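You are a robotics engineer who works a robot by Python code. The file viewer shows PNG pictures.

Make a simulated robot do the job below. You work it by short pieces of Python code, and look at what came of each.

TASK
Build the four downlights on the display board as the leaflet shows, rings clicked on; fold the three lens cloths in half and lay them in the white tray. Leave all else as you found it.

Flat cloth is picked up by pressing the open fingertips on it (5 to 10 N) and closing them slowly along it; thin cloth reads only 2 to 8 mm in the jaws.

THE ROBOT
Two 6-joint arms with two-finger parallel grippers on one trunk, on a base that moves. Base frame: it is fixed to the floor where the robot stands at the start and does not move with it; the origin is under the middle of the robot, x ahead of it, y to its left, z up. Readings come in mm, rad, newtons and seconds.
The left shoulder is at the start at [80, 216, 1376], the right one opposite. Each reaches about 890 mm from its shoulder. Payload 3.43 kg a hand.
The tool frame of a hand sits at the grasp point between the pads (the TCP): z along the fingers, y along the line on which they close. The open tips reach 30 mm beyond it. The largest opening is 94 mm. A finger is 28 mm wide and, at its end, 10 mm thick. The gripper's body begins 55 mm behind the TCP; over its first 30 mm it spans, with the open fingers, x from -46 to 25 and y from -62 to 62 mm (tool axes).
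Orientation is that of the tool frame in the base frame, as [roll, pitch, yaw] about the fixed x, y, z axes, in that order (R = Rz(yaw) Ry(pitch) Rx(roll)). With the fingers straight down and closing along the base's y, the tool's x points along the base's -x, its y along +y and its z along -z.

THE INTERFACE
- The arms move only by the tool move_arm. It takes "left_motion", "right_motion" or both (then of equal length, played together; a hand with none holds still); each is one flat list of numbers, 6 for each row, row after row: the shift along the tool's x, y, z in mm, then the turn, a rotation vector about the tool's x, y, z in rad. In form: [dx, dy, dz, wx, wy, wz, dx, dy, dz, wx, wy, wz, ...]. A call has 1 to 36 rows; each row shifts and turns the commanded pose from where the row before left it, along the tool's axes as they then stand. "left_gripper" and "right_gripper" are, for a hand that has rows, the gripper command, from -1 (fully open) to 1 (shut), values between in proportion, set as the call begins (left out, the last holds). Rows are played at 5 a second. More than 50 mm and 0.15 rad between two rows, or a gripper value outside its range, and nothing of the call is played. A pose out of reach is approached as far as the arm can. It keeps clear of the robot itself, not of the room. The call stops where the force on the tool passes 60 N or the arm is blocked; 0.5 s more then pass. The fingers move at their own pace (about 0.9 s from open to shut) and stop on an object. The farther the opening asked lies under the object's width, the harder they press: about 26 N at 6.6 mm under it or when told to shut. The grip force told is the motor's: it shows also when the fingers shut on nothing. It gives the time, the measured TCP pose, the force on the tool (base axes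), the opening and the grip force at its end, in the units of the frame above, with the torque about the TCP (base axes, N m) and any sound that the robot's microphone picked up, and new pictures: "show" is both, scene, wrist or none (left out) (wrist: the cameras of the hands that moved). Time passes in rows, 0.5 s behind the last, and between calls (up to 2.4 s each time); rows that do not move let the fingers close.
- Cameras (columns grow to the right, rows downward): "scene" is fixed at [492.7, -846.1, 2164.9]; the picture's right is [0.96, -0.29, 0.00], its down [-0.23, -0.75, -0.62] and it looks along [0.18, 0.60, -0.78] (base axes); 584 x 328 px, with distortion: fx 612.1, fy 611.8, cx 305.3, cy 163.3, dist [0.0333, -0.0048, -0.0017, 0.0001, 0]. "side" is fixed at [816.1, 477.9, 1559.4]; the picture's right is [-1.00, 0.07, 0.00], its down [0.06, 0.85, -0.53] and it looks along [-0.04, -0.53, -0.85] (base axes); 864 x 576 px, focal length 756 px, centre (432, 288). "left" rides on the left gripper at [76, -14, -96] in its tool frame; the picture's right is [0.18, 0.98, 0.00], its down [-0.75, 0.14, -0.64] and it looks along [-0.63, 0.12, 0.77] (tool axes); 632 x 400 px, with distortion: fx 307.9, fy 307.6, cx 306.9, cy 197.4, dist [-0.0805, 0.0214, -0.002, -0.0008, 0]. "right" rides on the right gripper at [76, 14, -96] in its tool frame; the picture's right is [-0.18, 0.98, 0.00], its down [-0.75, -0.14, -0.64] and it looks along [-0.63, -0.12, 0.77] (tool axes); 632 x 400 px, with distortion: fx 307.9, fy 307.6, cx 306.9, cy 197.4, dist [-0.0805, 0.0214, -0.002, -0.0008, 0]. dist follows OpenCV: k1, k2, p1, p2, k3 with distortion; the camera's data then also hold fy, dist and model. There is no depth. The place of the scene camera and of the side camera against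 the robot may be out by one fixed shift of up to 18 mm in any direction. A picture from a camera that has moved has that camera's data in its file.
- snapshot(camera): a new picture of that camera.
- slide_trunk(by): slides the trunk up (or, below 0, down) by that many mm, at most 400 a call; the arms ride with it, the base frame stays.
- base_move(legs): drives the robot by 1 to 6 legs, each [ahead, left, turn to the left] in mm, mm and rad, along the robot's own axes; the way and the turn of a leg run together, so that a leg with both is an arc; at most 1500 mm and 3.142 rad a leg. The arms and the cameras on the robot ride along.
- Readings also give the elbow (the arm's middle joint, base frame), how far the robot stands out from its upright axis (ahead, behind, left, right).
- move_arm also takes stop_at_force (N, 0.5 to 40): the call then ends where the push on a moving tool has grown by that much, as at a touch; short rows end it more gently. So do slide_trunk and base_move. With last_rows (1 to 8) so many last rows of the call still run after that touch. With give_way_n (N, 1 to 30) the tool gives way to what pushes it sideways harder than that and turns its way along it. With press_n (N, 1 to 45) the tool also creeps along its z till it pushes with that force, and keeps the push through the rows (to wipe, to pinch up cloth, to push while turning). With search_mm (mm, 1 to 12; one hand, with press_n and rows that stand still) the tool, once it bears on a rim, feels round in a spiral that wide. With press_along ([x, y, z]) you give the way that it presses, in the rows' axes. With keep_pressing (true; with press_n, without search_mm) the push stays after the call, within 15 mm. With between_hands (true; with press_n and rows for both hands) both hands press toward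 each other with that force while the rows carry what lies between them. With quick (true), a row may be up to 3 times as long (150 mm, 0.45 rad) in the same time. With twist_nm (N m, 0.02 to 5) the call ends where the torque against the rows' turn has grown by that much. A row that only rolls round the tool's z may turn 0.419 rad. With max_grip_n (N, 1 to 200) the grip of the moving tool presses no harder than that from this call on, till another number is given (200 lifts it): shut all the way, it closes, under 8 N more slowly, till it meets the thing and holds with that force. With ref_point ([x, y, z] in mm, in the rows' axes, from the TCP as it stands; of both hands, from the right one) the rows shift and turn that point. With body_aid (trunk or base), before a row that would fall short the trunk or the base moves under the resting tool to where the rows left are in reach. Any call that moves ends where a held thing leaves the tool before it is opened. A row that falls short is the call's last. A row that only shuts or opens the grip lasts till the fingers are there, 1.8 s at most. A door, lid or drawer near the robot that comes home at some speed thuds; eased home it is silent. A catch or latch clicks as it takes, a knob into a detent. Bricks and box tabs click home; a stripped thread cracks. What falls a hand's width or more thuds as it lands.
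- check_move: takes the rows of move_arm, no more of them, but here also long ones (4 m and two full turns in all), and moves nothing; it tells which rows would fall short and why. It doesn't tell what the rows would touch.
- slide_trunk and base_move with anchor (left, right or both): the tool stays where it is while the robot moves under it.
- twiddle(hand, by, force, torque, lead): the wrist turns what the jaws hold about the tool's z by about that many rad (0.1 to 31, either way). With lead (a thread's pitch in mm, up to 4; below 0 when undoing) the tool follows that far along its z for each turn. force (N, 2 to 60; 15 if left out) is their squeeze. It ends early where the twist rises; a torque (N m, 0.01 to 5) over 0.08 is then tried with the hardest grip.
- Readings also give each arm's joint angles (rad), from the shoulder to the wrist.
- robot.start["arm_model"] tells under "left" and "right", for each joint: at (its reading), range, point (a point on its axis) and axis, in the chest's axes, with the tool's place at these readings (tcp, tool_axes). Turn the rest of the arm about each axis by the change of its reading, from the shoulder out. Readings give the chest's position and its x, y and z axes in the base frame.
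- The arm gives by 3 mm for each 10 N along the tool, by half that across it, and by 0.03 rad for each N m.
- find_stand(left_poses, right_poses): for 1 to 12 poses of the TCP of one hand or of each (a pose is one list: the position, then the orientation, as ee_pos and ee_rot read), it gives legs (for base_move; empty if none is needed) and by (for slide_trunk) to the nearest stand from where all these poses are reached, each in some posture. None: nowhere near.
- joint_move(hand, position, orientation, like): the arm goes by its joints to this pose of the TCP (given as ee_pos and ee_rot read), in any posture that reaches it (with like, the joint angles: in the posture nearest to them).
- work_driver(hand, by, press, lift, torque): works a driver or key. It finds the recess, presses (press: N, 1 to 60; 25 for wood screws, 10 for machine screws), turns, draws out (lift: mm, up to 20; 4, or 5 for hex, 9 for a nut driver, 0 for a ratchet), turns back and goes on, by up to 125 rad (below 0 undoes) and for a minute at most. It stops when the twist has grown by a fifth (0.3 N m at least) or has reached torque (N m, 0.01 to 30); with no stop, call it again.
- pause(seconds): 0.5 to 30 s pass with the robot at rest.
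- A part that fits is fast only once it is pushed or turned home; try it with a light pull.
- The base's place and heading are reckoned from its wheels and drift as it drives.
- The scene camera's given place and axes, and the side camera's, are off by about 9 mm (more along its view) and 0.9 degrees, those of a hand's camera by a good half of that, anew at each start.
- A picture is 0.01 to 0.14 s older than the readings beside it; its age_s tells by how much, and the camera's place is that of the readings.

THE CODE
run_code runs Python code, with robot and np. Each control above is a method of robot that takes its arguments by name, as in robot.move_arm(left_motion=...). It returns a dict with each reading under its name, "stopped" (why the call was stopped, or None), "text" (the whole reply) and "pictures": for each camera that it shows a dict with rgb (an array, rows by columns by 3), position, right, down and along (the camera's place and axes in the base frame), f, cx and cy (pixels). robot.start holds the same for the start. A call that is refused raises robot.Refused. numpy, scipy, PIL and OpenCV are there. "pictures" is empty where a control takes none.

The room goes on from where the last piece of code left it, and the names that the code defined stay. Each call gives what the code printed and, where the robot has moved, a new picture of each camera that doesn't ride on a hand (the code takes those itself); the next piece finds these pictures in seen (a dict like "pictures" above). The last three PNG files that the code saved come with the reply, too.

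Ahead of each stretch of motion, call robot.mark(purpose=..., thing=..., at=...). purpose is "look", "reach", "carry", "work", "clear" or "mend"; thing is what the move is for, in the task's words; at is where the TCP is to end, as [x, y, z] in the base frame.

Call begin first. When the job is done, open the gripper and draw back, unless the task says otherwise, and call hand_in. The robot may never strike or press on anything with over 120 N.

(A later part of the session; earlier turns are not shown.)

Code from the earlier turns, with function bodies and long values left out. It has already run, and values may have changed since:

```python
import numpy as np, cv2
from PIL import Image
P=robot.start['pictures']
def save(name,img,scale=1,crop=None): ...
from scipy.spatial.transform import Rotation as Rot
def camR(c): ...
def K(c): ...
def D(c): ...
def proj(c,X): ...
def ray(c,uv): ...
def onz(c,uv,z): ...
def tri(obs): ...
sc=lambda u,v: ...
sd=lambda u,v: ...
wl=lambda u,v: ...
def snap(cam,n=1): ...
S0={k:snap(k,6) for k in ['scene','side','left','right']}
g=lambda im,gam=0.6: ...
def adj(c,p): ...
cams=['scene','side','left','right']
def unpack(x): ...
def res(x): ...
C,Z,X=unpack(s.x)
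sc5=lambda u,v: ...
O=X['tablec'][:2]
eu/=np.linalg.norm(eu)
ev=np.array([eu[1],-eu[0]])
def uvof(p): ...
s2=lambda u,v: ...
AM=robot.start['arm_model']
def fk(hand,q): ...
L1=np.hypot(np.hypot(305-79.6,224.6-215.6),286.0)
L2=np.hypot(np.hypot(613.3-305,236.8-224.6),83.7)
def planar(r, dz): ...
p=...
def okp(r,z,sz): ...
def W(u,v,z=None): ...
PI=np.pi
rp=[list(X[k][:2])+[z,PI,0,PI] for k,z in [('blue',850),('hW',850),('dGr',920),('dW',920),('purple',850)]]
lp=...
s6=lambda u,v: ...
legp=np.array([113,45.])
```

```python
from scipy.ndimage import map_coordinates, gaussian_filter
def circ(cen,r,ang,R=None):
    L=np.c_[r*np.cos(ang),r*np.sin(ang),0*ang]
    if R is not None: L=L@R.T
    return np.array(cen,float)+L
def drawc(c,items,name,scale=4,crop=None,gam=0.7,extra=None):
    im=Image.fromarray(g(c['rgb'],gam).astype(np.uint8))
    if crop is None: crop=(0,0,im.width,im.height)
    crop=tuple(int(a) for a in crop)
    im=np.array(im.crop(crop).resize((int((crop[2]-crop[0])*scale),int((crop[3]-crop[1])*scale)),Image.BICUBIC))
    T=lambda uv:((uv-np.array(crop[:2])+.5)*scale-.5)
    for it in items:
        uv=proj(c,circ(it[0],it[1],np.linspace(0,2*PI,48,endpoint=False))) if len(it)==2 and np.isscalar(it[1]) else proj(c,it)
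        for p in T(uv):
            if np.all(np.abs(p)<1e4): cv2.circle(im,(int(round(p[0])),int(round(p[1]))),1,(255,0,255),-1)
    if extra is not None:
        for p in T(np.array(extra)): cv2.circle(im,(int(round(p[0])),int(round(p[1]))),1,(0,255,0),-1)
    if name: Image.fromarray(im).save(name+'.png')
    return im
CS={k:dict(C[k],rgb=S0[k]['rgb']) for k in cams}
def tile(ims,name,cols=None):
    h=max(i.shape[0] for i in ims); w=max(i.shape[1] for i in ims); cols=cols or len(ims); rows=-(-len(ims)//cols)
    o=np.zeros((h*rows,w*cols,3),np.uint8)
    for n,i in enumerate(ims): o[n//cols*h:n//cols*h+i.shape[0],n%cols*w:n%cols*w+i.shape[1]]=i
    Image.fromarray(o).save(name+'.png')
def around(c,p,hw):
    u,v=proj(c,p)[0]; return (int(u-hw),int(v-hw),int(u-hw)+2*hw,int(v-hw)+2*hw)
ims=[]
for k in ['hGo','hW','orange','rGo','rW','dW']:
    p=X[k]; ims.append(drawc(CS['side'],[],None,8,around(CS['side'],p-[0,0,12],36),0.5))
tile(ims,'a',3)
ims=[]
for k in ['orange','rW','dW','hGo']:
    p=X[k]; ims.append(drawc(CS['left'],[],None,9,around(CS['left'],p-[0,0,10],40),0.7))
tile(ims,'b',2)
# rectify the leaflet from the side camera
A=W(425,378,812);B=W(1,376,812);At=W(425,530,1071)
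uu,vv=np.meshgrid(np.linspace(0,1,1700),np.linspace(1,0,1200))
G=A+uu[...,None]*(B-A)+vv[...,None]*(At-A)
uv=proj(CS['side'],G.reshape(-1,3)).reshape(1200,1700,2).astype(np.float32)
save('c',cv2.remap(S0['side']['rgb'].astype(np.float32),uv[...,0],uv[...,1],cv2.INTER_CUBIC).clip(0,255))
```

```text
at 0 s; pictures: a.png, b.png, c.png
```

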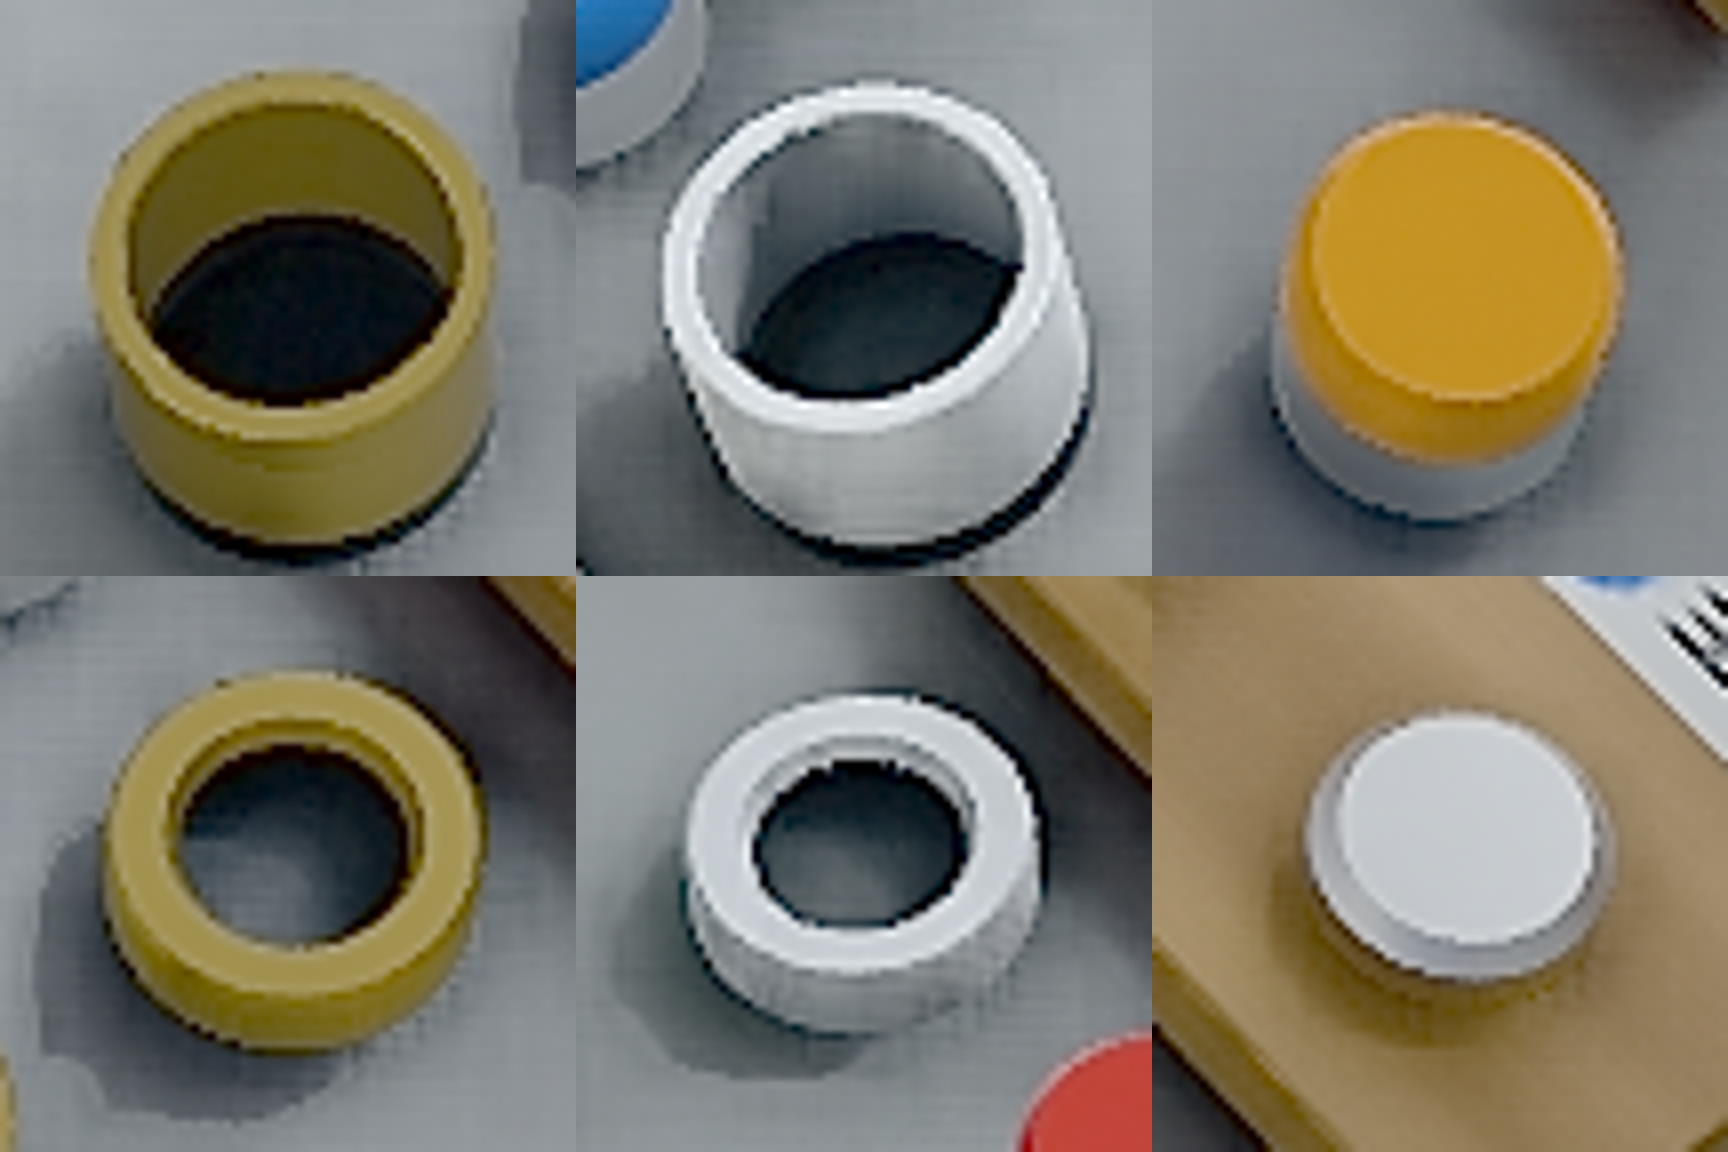

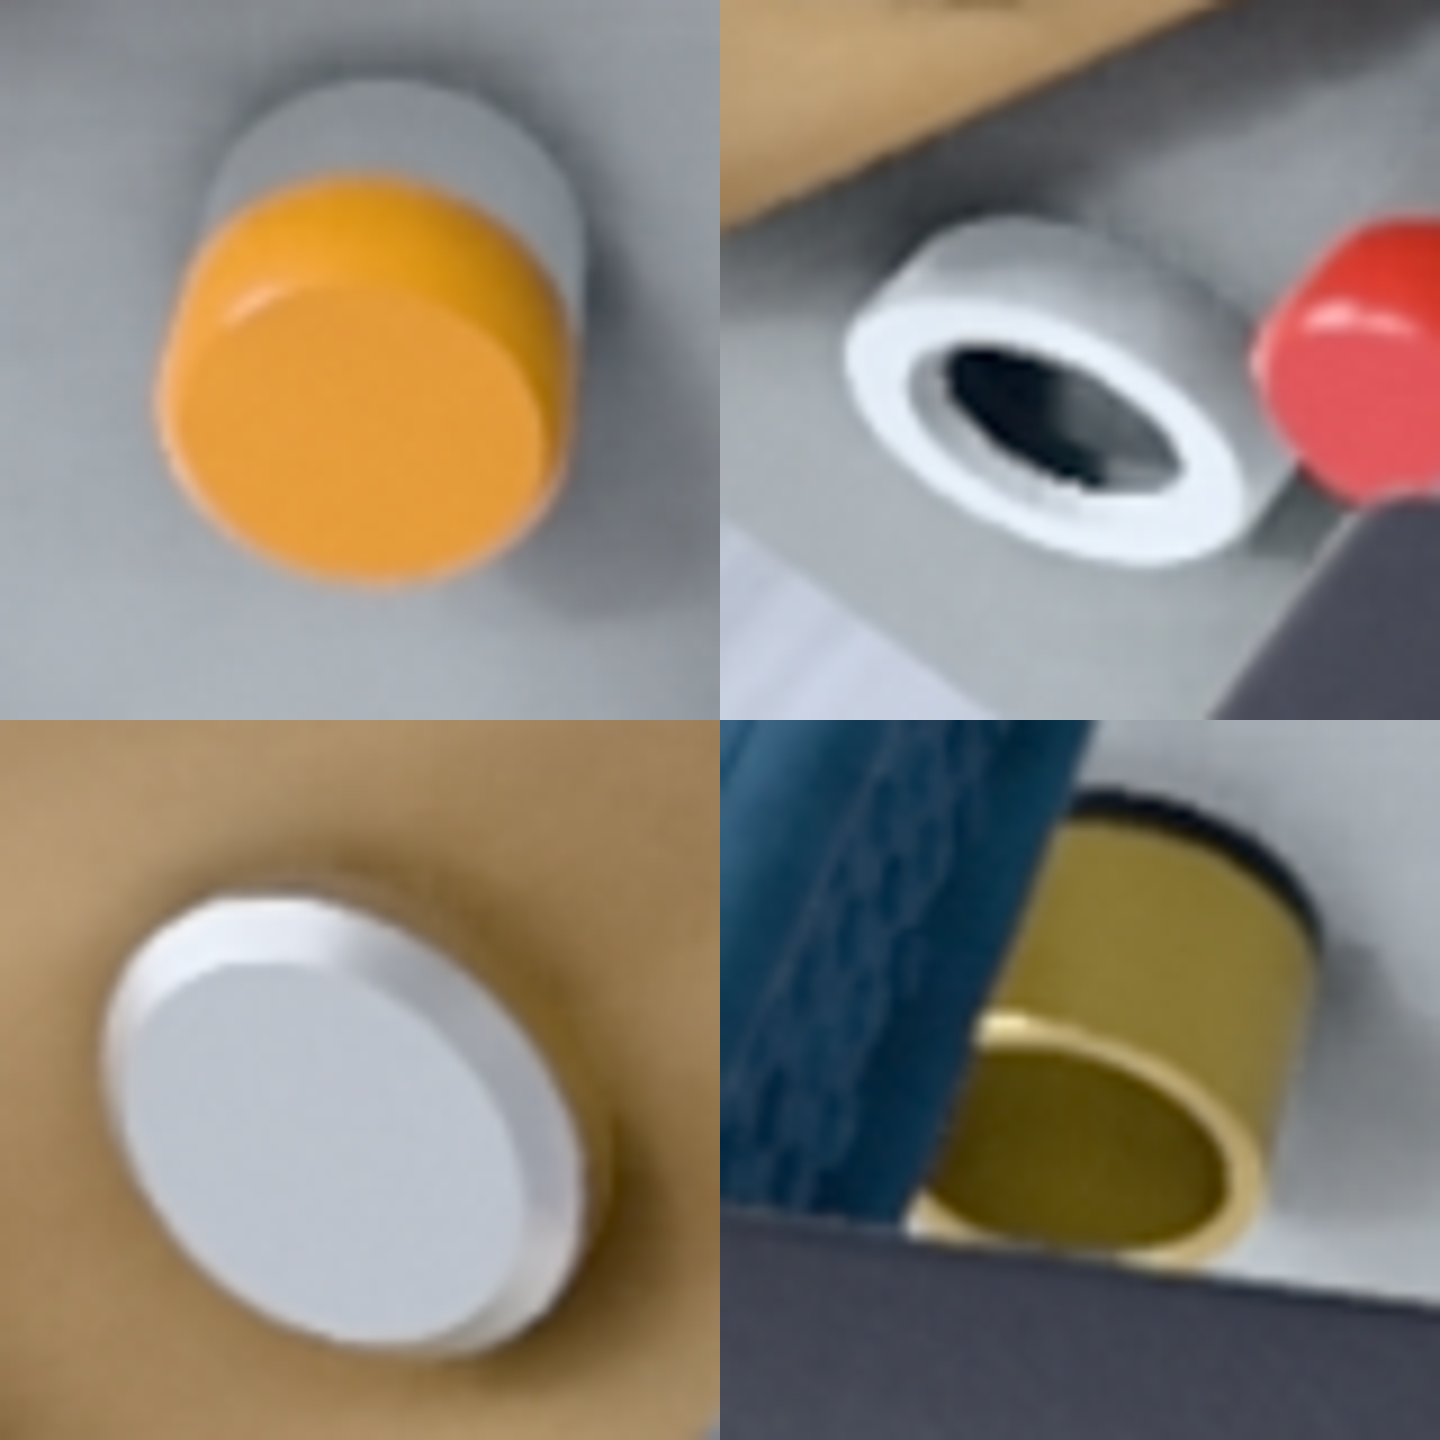

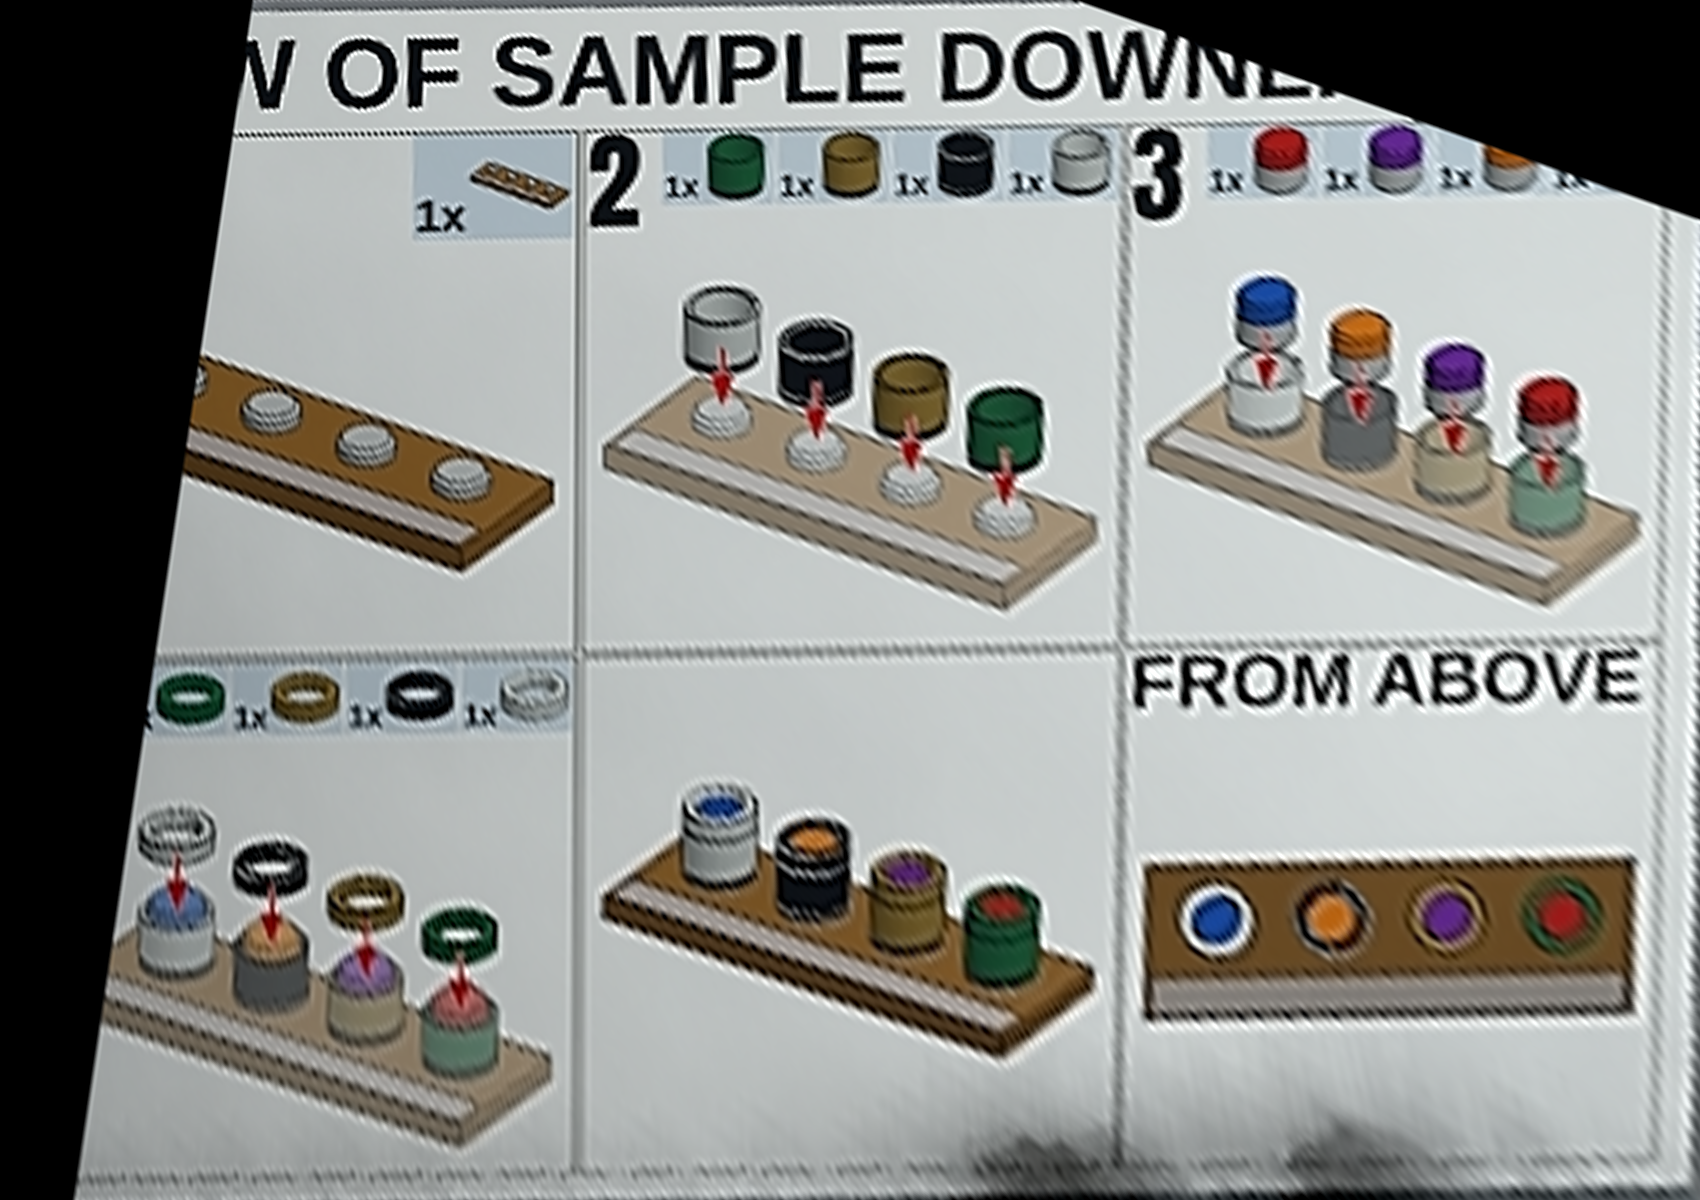

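```python
for p in [(0,765),(440,478),(0,715),(430,445)]: print('skirt',uvof(onz(C['scene'],sc(*p),0)))
for p in [(1170,810),(1400,984)]: print('backwall',uvof(onz(C['scene'],sc(*p),0)))
for z in (700,800,900,1000,1100,1200,1300):
    print(z,[uvof(onz(C['scene'],sc(*p),z)) for p in [(240,108),(100,5),(85,192),(0,15),(55,135)]])
save('a',g(S0['scene']['rgb'],0.7),8,(0,0,190,170))
```

```text
skirt [1317.16 -425.1 ]
skirt [1282.4   279.76]
skirt [1387.65 -384.19]
skirt [1345.36  310.27]
backwall [125.   578.58]
backwall [-231.58  579.01]
700 [array([1362.29,  216.96]), array([1659.17,  213.34]), array([1365.78,    8.52]), array([1731.23,  116.42]), array([1478.88,   39.1 ])]
800 [array([1239.52,  165.93]), array([1516.05,  162.56]), array([1242.77,  -28.23]), array([1583.17,   72.27]), array([1348.12,    0.26])]
900 [array([1116.76,  114.9 ]), array([1372.94,  111.77]), array([1119.77,  -64.97]), array([1435.11,   28.13]), array([1217.36,  -38.58])]
1000 [array([993.99,  63.86]), array([1229.82,   60.98]), array([ 996.76, -101.72]), array([1287.06,  -16.01]), array([1086.6 ,  -77.42])]
1100 [array([871.22,  12.83]), array([1086.7,   10.2]), array([ 873.76, -138.46]), array([1139.  ,  -60.15]), array([ 955.84, -116.27])]
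1200 [array([748.46, -38.21]), array([943.58, -40.59]), array([ 750.75, -175.21]), array([ 990.94, -104.29]), array([ 825.09, -155.11])]
1300 [array([625.69, -89.24]), array([800.47, -91.37]), array([ 627.75, -211.95]), array([ 842.89, -148.43]), array([ 694.33, -193.95])]
at 0 s; pictures: a.png
```

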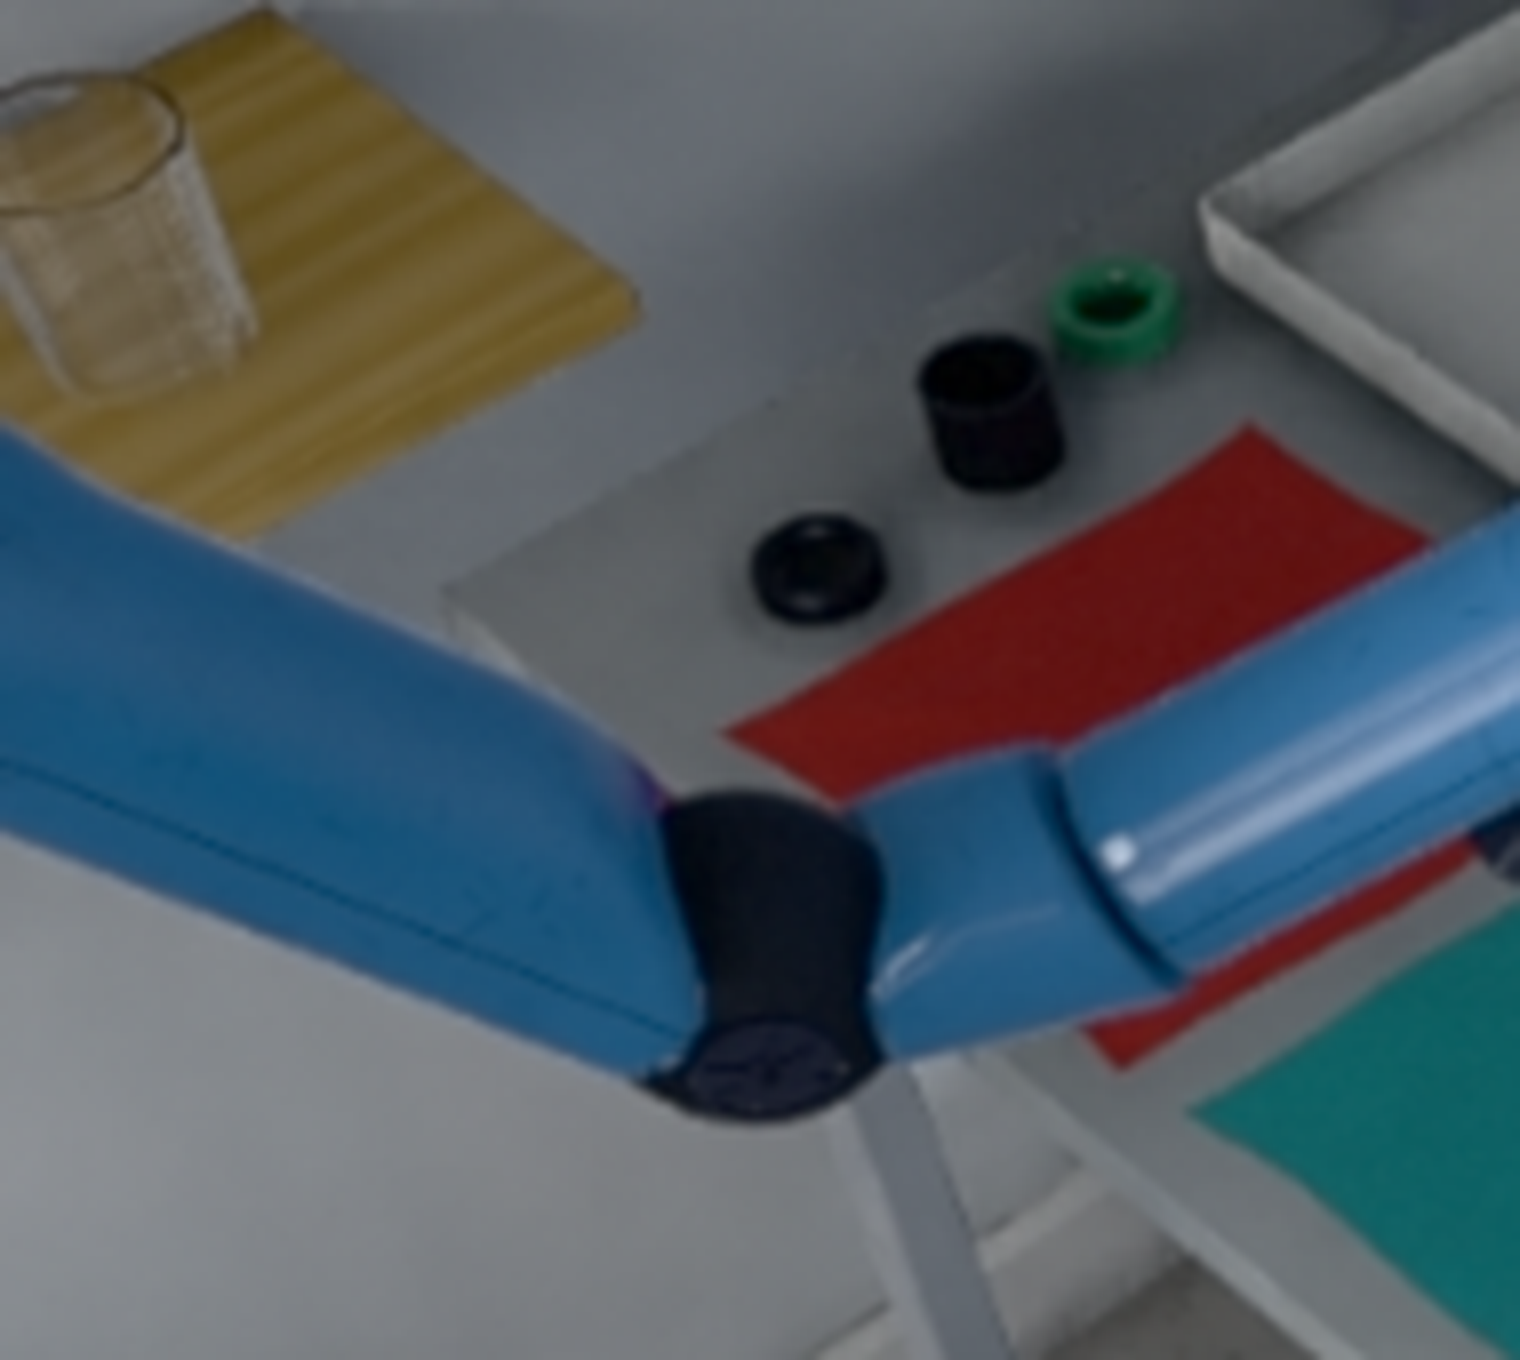

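```python
S1=snap('scene',20); CS['scene']['rgb']=S1['rgb']
im=S1['rgb']
def stretch(im,crop,scale,lo,hi):
    a=np.clip((im-lo)/(hi-lo),0,1)*255
    return np.array(Image.fromarray(a.astype(np.uint8)).crop(crop).resize((int((crop[2]-crop[0])*scale),int((crop[3]-crop[1])*scale)),Image.BICUBIC))
a=stretch(im,(0,130,170,270),9,30,130)
def line3(a,c,p,q,crop,scale,col=(255,0,255)):
    uv=(proj(c,np.linspace(p,q,60))-np.array(crop[:2])+.5)*scale-.5
    for x in uv:
        if np.all(np.abs(x)<1e4): cv2.circle(a,(int(x[0]),int(x[1])),1,col,-1)
for u in (1250,1300,1350): line3(a,CS['scene'],W(u,-500,0),W(u,400,0),(0,130),9)
Image.fromarray(a).save('a.png')
b=stretch(im,(0,0,220,130),7,20,110); Image.fromarray(b).save('b.png')
```

```text
at 0 s; pictures: a.png, b.png
```

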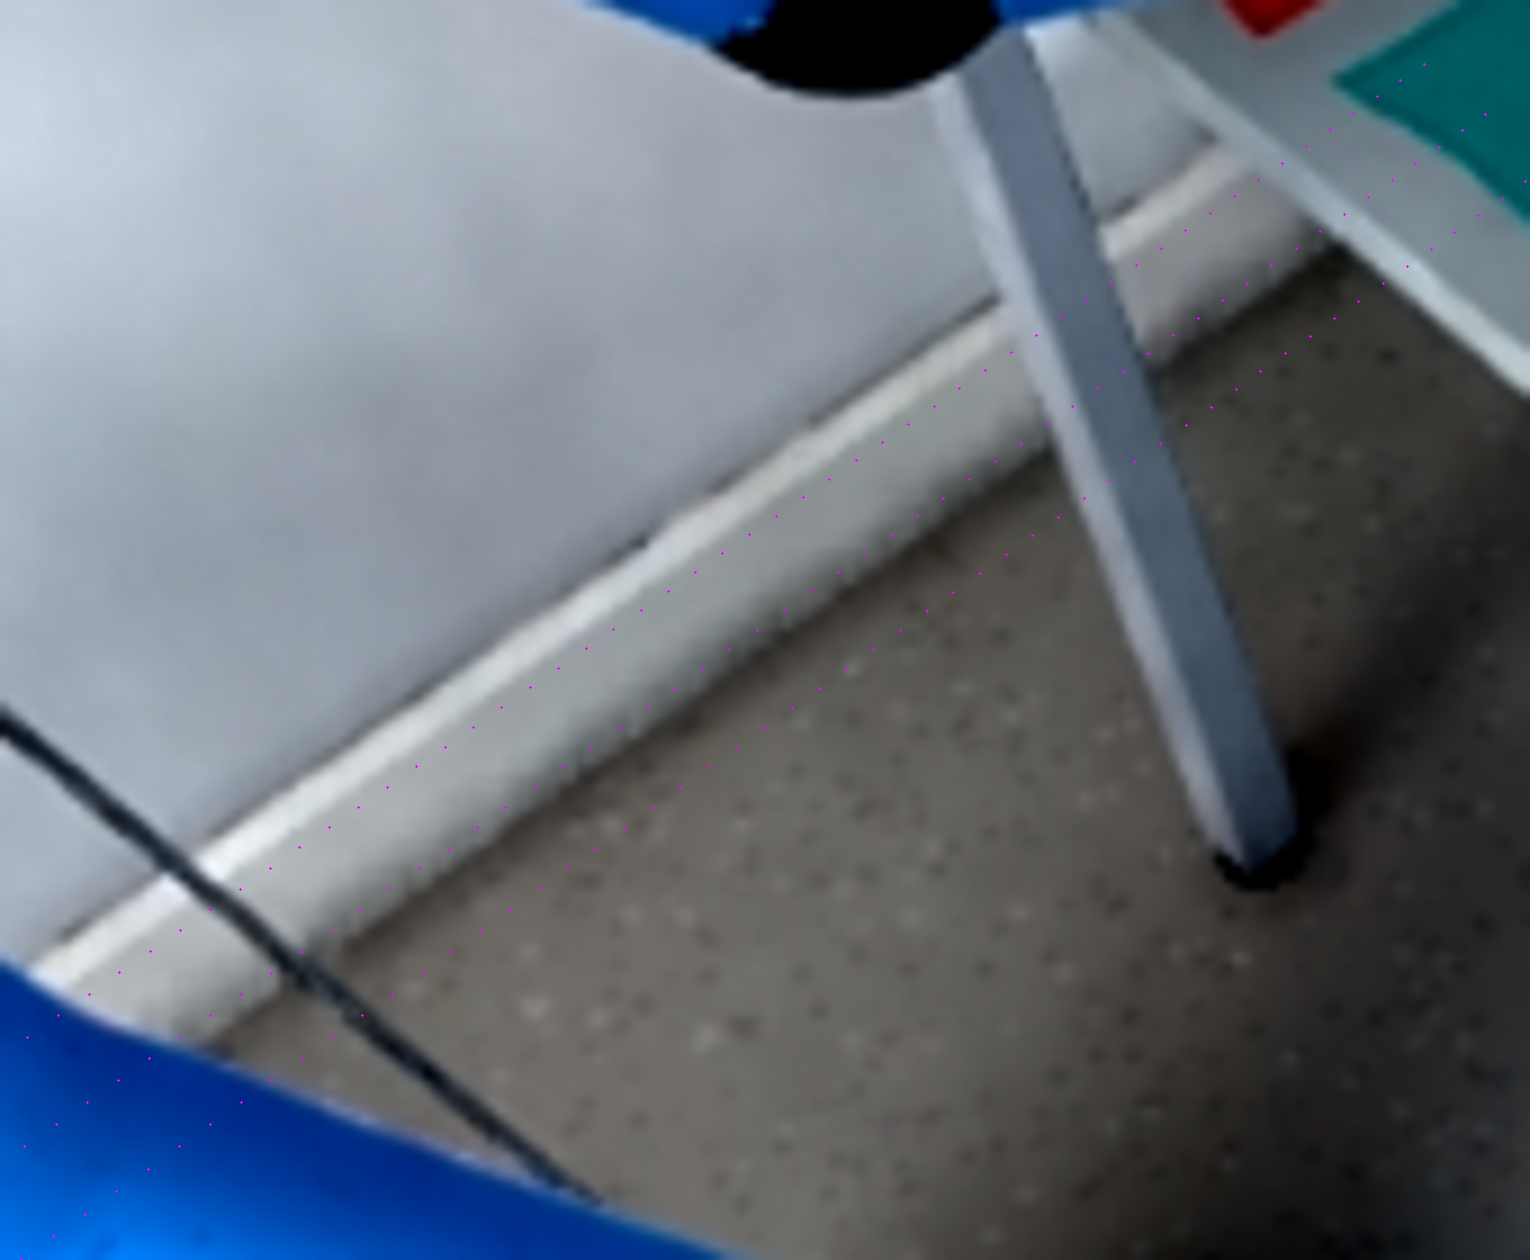

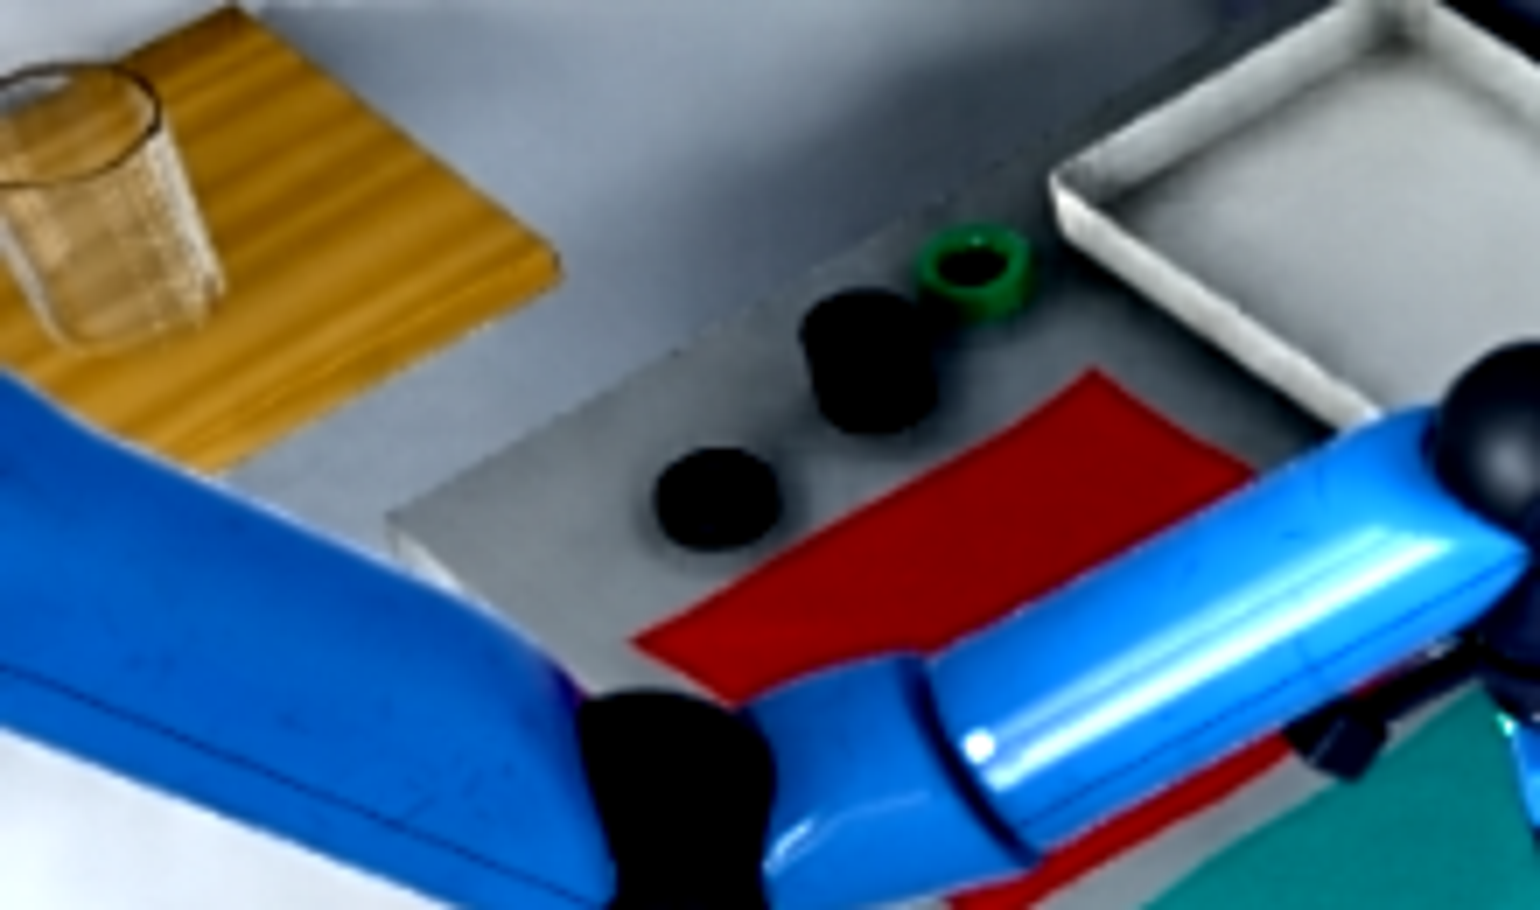

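```python
from scipy.spatial.transform import Slerp
TH=float(np.arctan2(ev[1],ev[0]))
ST=dict(robot.start)
def RZ(psi): return Rot.from_euler('z',psi).as_matrix()@np.diag([-1.,1,-1])
def pose(h,st=None):
    st=st or ST; return np.array(st[h+'_ee_pos'],float),Rot.from_euler('xyz',st[h+'_ee_rot']).as_matrix()
def psi_of(R): return float(np.arctan2(-R[1,0],-R[0,0]))
def upd(r,quiet=False):
    for k,v in r.items():
        if k not in('pictures',): ST[k]=v
    if not quiet:
        s=[f"t={r.get('t')} stopped={r.get('stopped')}"]
        for h in('left','right'):
            if h+'_ee_pos' in r:
                p,R=pose(h,r); s.append(f" {h}: {p} uv={uvof(p)} psi={np.degrees(psi_of(R)):.1f} tilt={np.degrees(np.arccos(min(1,-R[2,2]))):.1f} F={r[h+'_wrist_force']} w={r[h+'_gripper_width']} g={r[h+'_grip_force']}")
        known=('t:','left_','right_','trunk','robot x','stands','chest','at ')
        s+=['  '+l for l in r['text'].split('\n') if not l.startswith(known)]
        s.append(f"  chest z {r.get('chest position',[0,0,0])[2]}")
        print('\n'.join(s))
    return r
def dense(p0,R0,wps,rb=30):
    Ps=[np.array(p0,float)]+[np.array(w[0],float) for w in wps]
    out=[Ps[0]];key=[0]
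    for i in range(1,len(Ps)):
        a,b=Ps[i-1],Ps[i]
        if i<len(Ps)-1:
            c=Ps[i+1]; l1,l2=np.linalg.norm(b-a),np.linalg.norm(c-b)
            r_=wps[i-1][2] if len(wps[i-1])>2 else rb
            r1=min(r_,l1*(.95 if i==1 else .5)); r2=min(r_,l2*(.95 if i==len(Ps)-2 else .5))
            s_=b-(b-a)/max(l1,1e-9)*r1; e=b+(c-b)/max(l2,1e-9)*r2
            out+=list(np.linspace(out[-1],s_,31)[1:])
            t=np.linspace(0,1,21)[1:,None]; q=(1-t)**2*s_+2*t*(1-t)*b+t*t*e
            key.append(len(out)+9); out+=list(q)
        else:
            out+=list(np.linspace(out[-1],b,31)[1:]); key.append(len(out)-1)
    out=np.array(out); s=np.r_[0,np.cumsum(np.linalg.norm(np.diff(out,axis=0),axis=1)+1e-4)]
    Rs=[R0]+[w[1] for w in wps]
    idx=[i for i,R in enumerate(Rs) if R is not None]
    ks=[s[key[i]] for i in idx]; Rk=[Rs[i] for i in idx]
    if idx[-1]!=len(Rs)-1: ks.append(s[-1]); Rk.append(Rk[-1])
    return out,Slerp(ks,Rot.from_matrix(np.array(Rk)))(np.clip(s,ks[0],ks[-1]))
def cost(out,Rs,v,w):
    dp=np.linalg.norm(np.diff(out,axis=0),axis=1); dr=(Rs[:-1].inv()*Rs[1:]).magnitude()
    return np.r_[0,np.cumsum(np.maximum(dp/v,dr/w)+1e-7)]
def prof(n):
    w=np.minimum(np.minimum((np.arange(n)+1)/2.2,(n-np.arange(n))/2.8),1.0); return w
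def nrows(T):
    n=1
    while prof(n).sum()<T: n+=1
    return n
def sample(out,Rs,c,n):
    w=prof(n); t=np.cumsum(w)/w.sum()*c[-1]; t=np.clip(t,0,c[-1])
    return np.c_[[np.interp(t,c,out[:,i]) for i in range(3)]].T,Slerp(c,Rs)(t).as_matrix()
def torows(p0,R0,Ps,Rs):
    rows=[];p,R=np.array(p0,float),R0
    for q,Q in zip(Ps,Rs):
        rows+=list(R.T@(q-p))+list(Rot.from_matrix(R.T@Q).as_rotvec()); p,R=q,Q
    return [float(x) for x in rows]
def plan(left=None,right=None,v=46,w=0.14,rb=30,hold=0,n=None):
    pl={}
    for h,wps in(('left',left),('right',right)):
        if wps is None: continue
        p0,R0=pose(h); out,Rs=dense(p0,R0,wps,rb); pl[h]=(p0,R0,out,Rs,cost(out,Rs,v,w))
    n=n or max(nrows(x[4][-1]) for x in pl.values())
    return {h+'_motion':torows(x[0],x[1],*sample(x[2],x[3],x[4],n))+[0.]*6*hold for h,x in pl.items()}
def gw(mm): return float(np.clip(1-2*mm/94.0,-1,1))
def go(left=None,right=None,v=46,w=0.14,rb=30,hold=0,n=None,lw=None,rw=None,check=False,quiet=False,**kw):
    m=plan(left,right,v,w,rb,hold,n)
    if check: print({k:len(x)//6 for k,x in m.items()},robot.check_move(**m)['text']); return
    if lw is not None: kw['left_gripper']=gw(lw)
    if rw is not None: kw['right_gripper']=gw(rw)
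    return upd(robot.move_arm(**m,**kw),quiet)
hd=TH-np.radians(20); bt=W(455,-195)
def rob2w(p,b,h): return np.r_[np.array(b)+Rot.from_euler('z',h).as_matrix()[:2,:2]@np.array(p[:2]),p[2]]
def w2rob(p,b,h): return np.r_[Rot.from_euler('z',-h).as_matrix()[:2,:2]@(np.array(p[:2])-b),p[2]]
b0=np.array(ST['robot x, y, heading'][:2]); h0=ST['robot x, y, heading'][2]
Lt=rob2w(w2rob(W(830,270,965),bt,hd),b0,h0); Rt=rob2w(w2rob(W(65,240,935),bt,hd),b0,h0)
print(bt,hd,Lt,uvof(Lt),Rt,uvof(Rt))
go(left=[(Lt,RZ(TH-hd+h0+0.5))],right=[(Rt,RZ(TH-hd+h0))],check=True)
```

```text
[331.76  84.25] 0.18404279337205348 [304.99 511.03 965.  ] [836.16  -1.16] [ 539.17 -217.86  935.  ] [  89.41 -169.91]
{'left_motion': 11, 'right_motion': 11} left hand would fall short: row 2, 3, 4, 5, 6, 7, 8 (row 2: joint 5 at its end (1 is at the shoulder); short by 11.0 mm and 0.017 rad; the last pose is in reach with the trunk moved by 50.0 mm; with body_aid the robot looks for a place from which the rows are in reach)
at 0 s; pictures: scene, side
```

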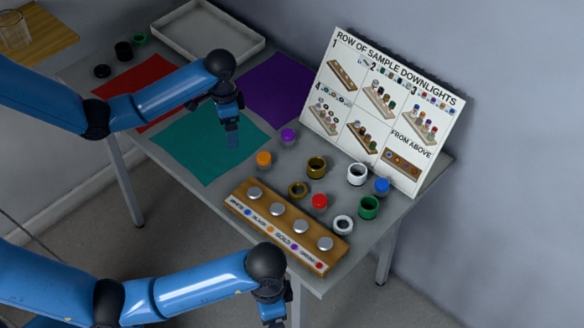

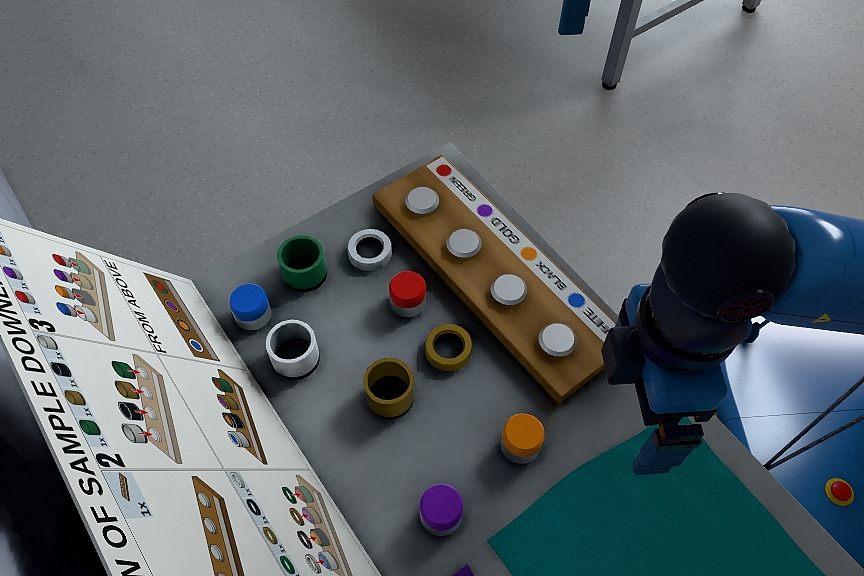

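```python
# hand-camera mount (told) in the tool frame
HE0={}
for h in('left','right'):
    p,R=pose(h,robot.start); c=P[h]
    HE0[h]=(R.T@(c['position']-p),camR(c)@R); print(h,HE0[h])
def camat(h,p,R,HE=None):
    t,M=(HE or HE0)[h]; c=dict(P[h]); c['position']=np.array(p)+R@t; c['right'],c['down'],c['along']=M@R.T; return c
maskL=np.zeros((400,632),np.uint8)
cv2.fillPoly(maskL,[(np.array([(490,285),(535,290),(535,430),(460,660),(1070,740),(1000,490),(1050,385),(1095,395),(1180,490),(1330,715),(1440,965),(1400,1000),(120,1000),(200,915),(100,790),(160,660),(210,585),(385,370)])/2.5).astype(np.int32)],1)
def vis(c,Xs,mask):
    uv=proj(c,Xs); z=(Xs-c['position'])@c['along']; o=[]
    for (u,v),zz,x in zip(uv,z,Xs):
        o.append(zz>0.55*np.linalg.norm(x-c['position']) and 3<u<629 and 3<v<397 and not mask[int(v),int(u)])
    return np.array(o)
edge=np.array([W(1061,v,945) for v in (92,50,0,-50,-100,-150)])
parts=np.array([X['hK'],X['rK'],X['rGr']])
for (u,v,z) in [(880,200,990),(900,230,990),(900,200,1000),(900,260,1010)]:
  for dpsi in (0,20,40,60,80,100):
    p=W(u,v,z); R=RZ(TH+np.radians(dpsi)); p0=rob2w(w2rob(p,bt,hd),b0,h0); R0=RZ(TH+np.radians(dpsi)-hd)
    print((u,v,z),dpsi,'post',vis(camat('left',p,R),edge,maskL)*1,vis(camat('left',p,R),parts,maskL)*1,'pre',uvof(p0).round(),vis(camat('left',p0,R0),edge,maskL)*1,vis(camat('left',p0,R0),parts,maskL)*1)
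```

```text
left (array([ 77.41, -14.13, -96.01]), array([[ 0.18,  0.98, -0.  ],
       [-0.75,  0.14, -0.64],
       [-0.63,  0.12,  0.77]]))
right (array([ 76.01,  14.21, -96.19]), array([[-0.18,  0.98, -0.  ],
       [-0.75, -0.14, -0.64],
       [-0.63, -0.12,  0.77]]))
(880, 200, 990) 0 post [0 0 0 0 0 0] [1 0 0] pre [898. -61.] [0 0 1 1 0 0] [1 0 0]
(880, 200, 990) 20 post [0 0 0 0 0 0] [0 1 1] pre [898. -61.] [0 0 0 1 1 0] [0 1 0]
(880, 200, 990) 40 post [1 0 0 0 0 0] [1 1 1] pre [898. -61.] [0 0 0 0 1 1] [0 1 0]
(880, 200, 990) 60 post [0 1 1 0 0 0] [1 0 1] pre [898. -61.] [0 0 0 0 0 1] [0 1 0]
(880, 200, 990) 80 post [0 0 0 1 1 0] [1 1 1] pre [898. -61.] [0 0 0 0 0 0] [0 0 1]
(880, 200, 990) 100 post [0 0 0 0 0 0] [1 1 0] pre [898. -61.] [0 0 0 0 0 0] [1 1 0]
(900, 230, 990) 0 post [0 0 0 0 0 0] [1 0 1] pre [912. -28.] [0 1 1 1 0 0] [1 0 1]
(900, 230, 990) 20 post [0 0 0 0 0 0] [1 1 0] pre [912. -28.] [0 0 0 1 1 0] [1 1 0]
(900, 230, 990) 40 post [0 0 0 0 0 0] [0 1 1] pre [912. -28.] [0 0 0 0 1 0] [0 1 0]
(900, 230, 990) 60 post [1 1 0 0 0 0] [1 1 1] pre [912. -28.] [0 0 0 0 0 1] [1 1 0]
(900, 230, 990) 80 post [0 0 1 1 0 0] [1 0 1] pre [912. -28.] [0 0 0 0 0 0] [0 0 0]
(900, 230, 990) 100 post [0 0 0 0 0 0] [1 1 0] pre [912. -28.] [0 0 0 0 0 0] [1 0 0]
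(900, 200, 1000) 0 post [0 0 0 0 0 0] [1 0 0] pre [918. -57.] [0 0 1 1 1 0] [1 1 1]
(900, 200, 1000) 20 post [0 0 0 0 0 0] [1 1 1] pre [918. -57.] [0 1 0 1 1 0] [0 1 0]
(900, 200, 1000) 40 post [1 0 0 0 0 0] [1 1 1] pre [918. -57.] [0 0 1 0 1 1] [0 1 0]
(900, 200, 1000) 60 post [0 1 1 0 0 0] [1 1 1] pre [918. -57.] [0 0 0 1 0 1] [0 1 0]
(900, 200, 1000) 80 post [1 0 0 1 1 0] [1 1 1] pre [918. -57.] [0 0 0 0 1 0] [0 0 1]
(900, 200, 1000) 100 post [0 0 0 0 0 0] [1 1 0] pre [918. -57.] [0 0 0 0 0 0] [1 1 0]
(900, 260, 1010) 0 post [0 0 0 0 0 0] [1 0 1] pre [907.   2.] [1 1 1 1 0 0] [1 1 1]
(900, 260, 1010) 20 post [0 0 0 0 0 0] [1 0 0] pre [907.   2.] [0 0 1 1 0 0] [1 1 1]
(900, 260, 1010) 40 post [0 0 0 0 0 0] [1 1 1] pre [907.   2.] [0 1 0 1 1 0] [1 1 0]
(900, 260, 1010) 60 post [1 1 0 0 0 0] [1 1 1] pre [907.   2.] [0 1 1 0 1 1] [1 1 1]
(900, 260, 1010) 80 post [0 0 1 1 0 0] [1 0 1] pre [907.   2.] [0 0 1 1 0 0] [0 1 0]
(900, 260, 1010) 100 post [0 0 0 0 0 1] [1 1 1] pre [907.   2.] [0 0 0 0 0 0] [1 0 1]
at 0 s; pictures: none, as the robot has not moved
```

```python
robot.mark(purpose='reach',thing='green housing',at=[float(x) for x in W(65,240,935)])
r=upd(robot.slide_trunk(by=60)); print(r['text'])
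for (u,v,z,tilt) in [(890,230,970,0),(890,230,970,12),(880,200,970,12)]:
  for dpsi in (30,45,60):
    Ty=Rot.from_euler('y',-np.radians(tilt)).as_matrix()
    p=W(u,v,z); R=RZ(TH+np.radians(dpsi))@Ty; p0=rob2w(w2rob(p,bt,hd),b0,h0); R0=RZ(TH+np.radians(dpsi)-hd)@Ty
    print((u,v,z,tilt),R[:,2],dpsi,'post',vis(camat('left',p,R),edge,maskL)*1,vis(camat('left',p,R),parts,maskL)*1,'pre',uvof(p0).round(),vis(camat('left',p0,R0),edge,maskL)*1,vis(camat('left',p0,R0),parts,maskL)*1)
```

```text
t=1.3 stopped=None
 left: [ 613.7  236.6 1027.4] uv=[442.92 125.24] psi=0.0 tilt=0.1 F=[-0.9, -2.6, -1.1] w=94.1 g=0.1
 right: [ 587.9 -299.6 1029.6] uv=[  -5.76 -169.49] psi=-0.0 tilt=0.1 F=[-1.1, 1.3, 0.6] w=94.1 g=0.1
  chest z 1436.3
t: 1.3
left_ee_pos: [613.7, 236.6, 1027.4]
left_ee_rot: [-3.142, -0.002, 3.142]
left_wrist_force: [-0.9, -2.6, -1.1]
left_ft_torque: [0.37, -0.16, 0.01]
left_gripper_width: 94.1
left_grip_force: 0.1
left_joint angles: [0.04, 0.565, 0.0, 1.382, 0.0, -1.95, -0.04]
left_elbow: [305.0, 224.0, 1150.0]
right_ee_pos: [587.9, -299.6, 1029.6]
right_ee_rot: [-3.142, -0.002, -3.142]
right_wrist_force: [-1.1, 1.3, 0.6]
right_ft_torque: [-0.24, 0.05, -0.21]
right_gripper_width: 94.1
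right_grip_force: 0.1
right_joint angles: [0.164, 0.511, 0.0, 1.48, 0.0, -1.993, -0.164]
right_elbow: [287.0, -250.0, 1139.0]
trunk travel left (down, up): [-767.0, 73.0]
robot x, y, heading: [-3.2, -0.7, 0.001]
stands out: [660.0, 330.0, 300.0, 360.0]
chest position: [0.3, 0.0, 1436.3]
chest axes: [[1.0, 0.0, -0.0002], [0.0, 1.0, 0.0], [0.0002, 0.0, 1.0]]
(890, 230, 970, 0) [ 0.  0. -1.] 30 post [0 0 0 0 0 0] [0 1 1] pre [902. -30.] [0 0 0 1 1 0] [0 1 0]
(890, 230, 970, 0) [ 0.  0. -1.] 45 post [0 0 0 0 0 0] [0 1 1] pre [902. -30.] [0 0 0 0 1 0] [0 1 0]
(890, 230, 970, 0) [ 0.  0. -1.] 60 post [1 1 0 0 0 0] [1 1 1] pre [902. -30.] [0 0 0 0 0 1] [0 1 0]
(890, 230, 970, 12) [ 0.1   0.18 -0.98] 30 post [0 0 0 0 0 0] [1 1 1] pre [902. -30.] [0 1 0 1 0 0] [1 1 1]
(890, 230, 970, 12) [ 0.05  0.2  -0.98] 45 post [0 0 0 0 0 0] [0 1 1] pre [902. -30.] [0 0 1 0 1 0] [1 1 1]
(890, 230, 970, 12) [-0.    0.21 -0.98] 60 post [1 1 0 0 0 0] [1 1 1] pre [902. -30.] [0 0 1 0 0 1] [1 1 0]
(880, 200, 970, 12) [ 0.1   0.18 -0.98] 30 post [0 0 0 0 0 0] [0 1 1] pre [898. -61.] [0 0 0 0 1 0] [1 1 1]
(880, 200, 970, 12) [ 0.05  0.2  -0.98] 45 post [1 0 0 0 0 0] [1 1 1] pre [898. -61.] [0 0 1 0 1 1] [1 1 1]
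(880, 200, 970, 12) [-0.    0.21 -0.98] 60 post [0 1 0 0 0 0] [1 1 1] pre [898. -61.] [0 0 0 1 0 1] [0 1 0]
at 1 s; pictures: scene, side
```

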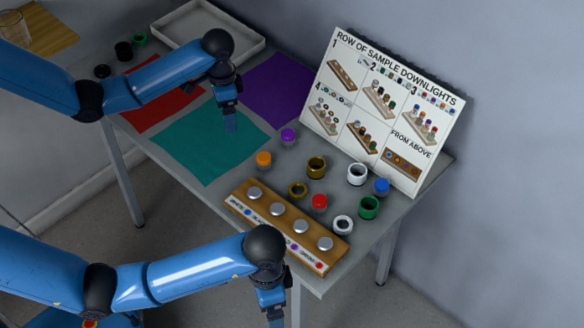

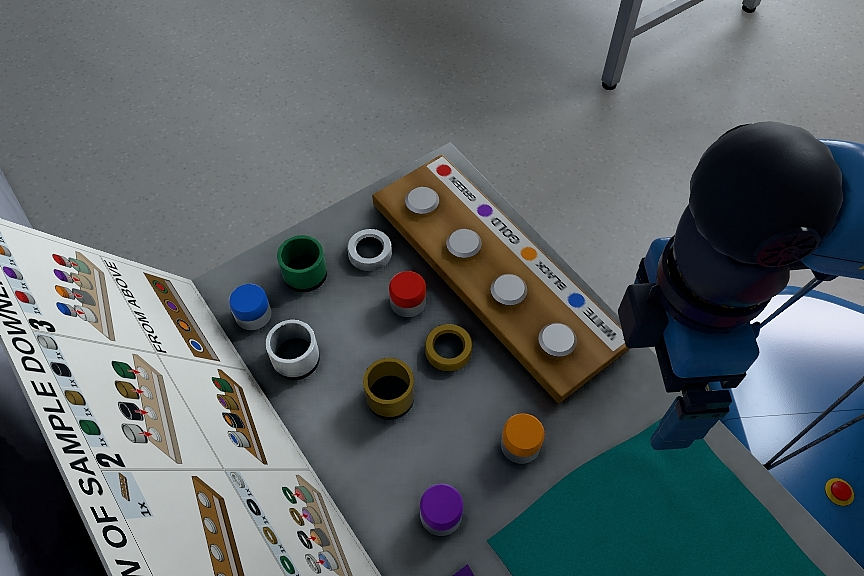

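```python
LOG={}
def shot(h,name,n=4):
    c=snap(h,n)
    if h in('left','right'):
        p,R=pose(h); c['tcp']=p; c['R']=R; c['hand']=h; c['w']=ST[h+'_gripper_width']
    LOG[name]=c; return c
for h in('left','right'):
    c=dict(S0[h]); c['tcp'],c['R']=pose(h,robot.start); c['hand']=h; LOG[h[0].upper()+'0']=c
    c=shot(h,h[0].upper()+'1'); p,R=pose(h); print(R.T@(c['position']-p),(camR(c)@R).round(4).tolist())
a=shot('scene','sc1'); b=shot('side','sd1')
save('a',g(a['rgb']),6,(0,150,240,328)); save('b',g(b['rgb']),5,(660,260,864,576)); save('c',g(LOG['L1']['rgb'],.8),2.5)
```

```text
[ 77.5  -14.13 -95.85] [[0.1829, 0.9831, -0.0011], [-0.7539, 0.1396, -0.6419], [-0.631, 0.1182, 0.7668]]
[ 76.1   14.31 -96.14] [[-0.1846, 0.9828, -0.0013], [-0.7532, -0.1423, -0.6422], [-0.6313, -0.1176, 0.7665]]
at 1 s; pictures: a.png, b.png, c.png
```

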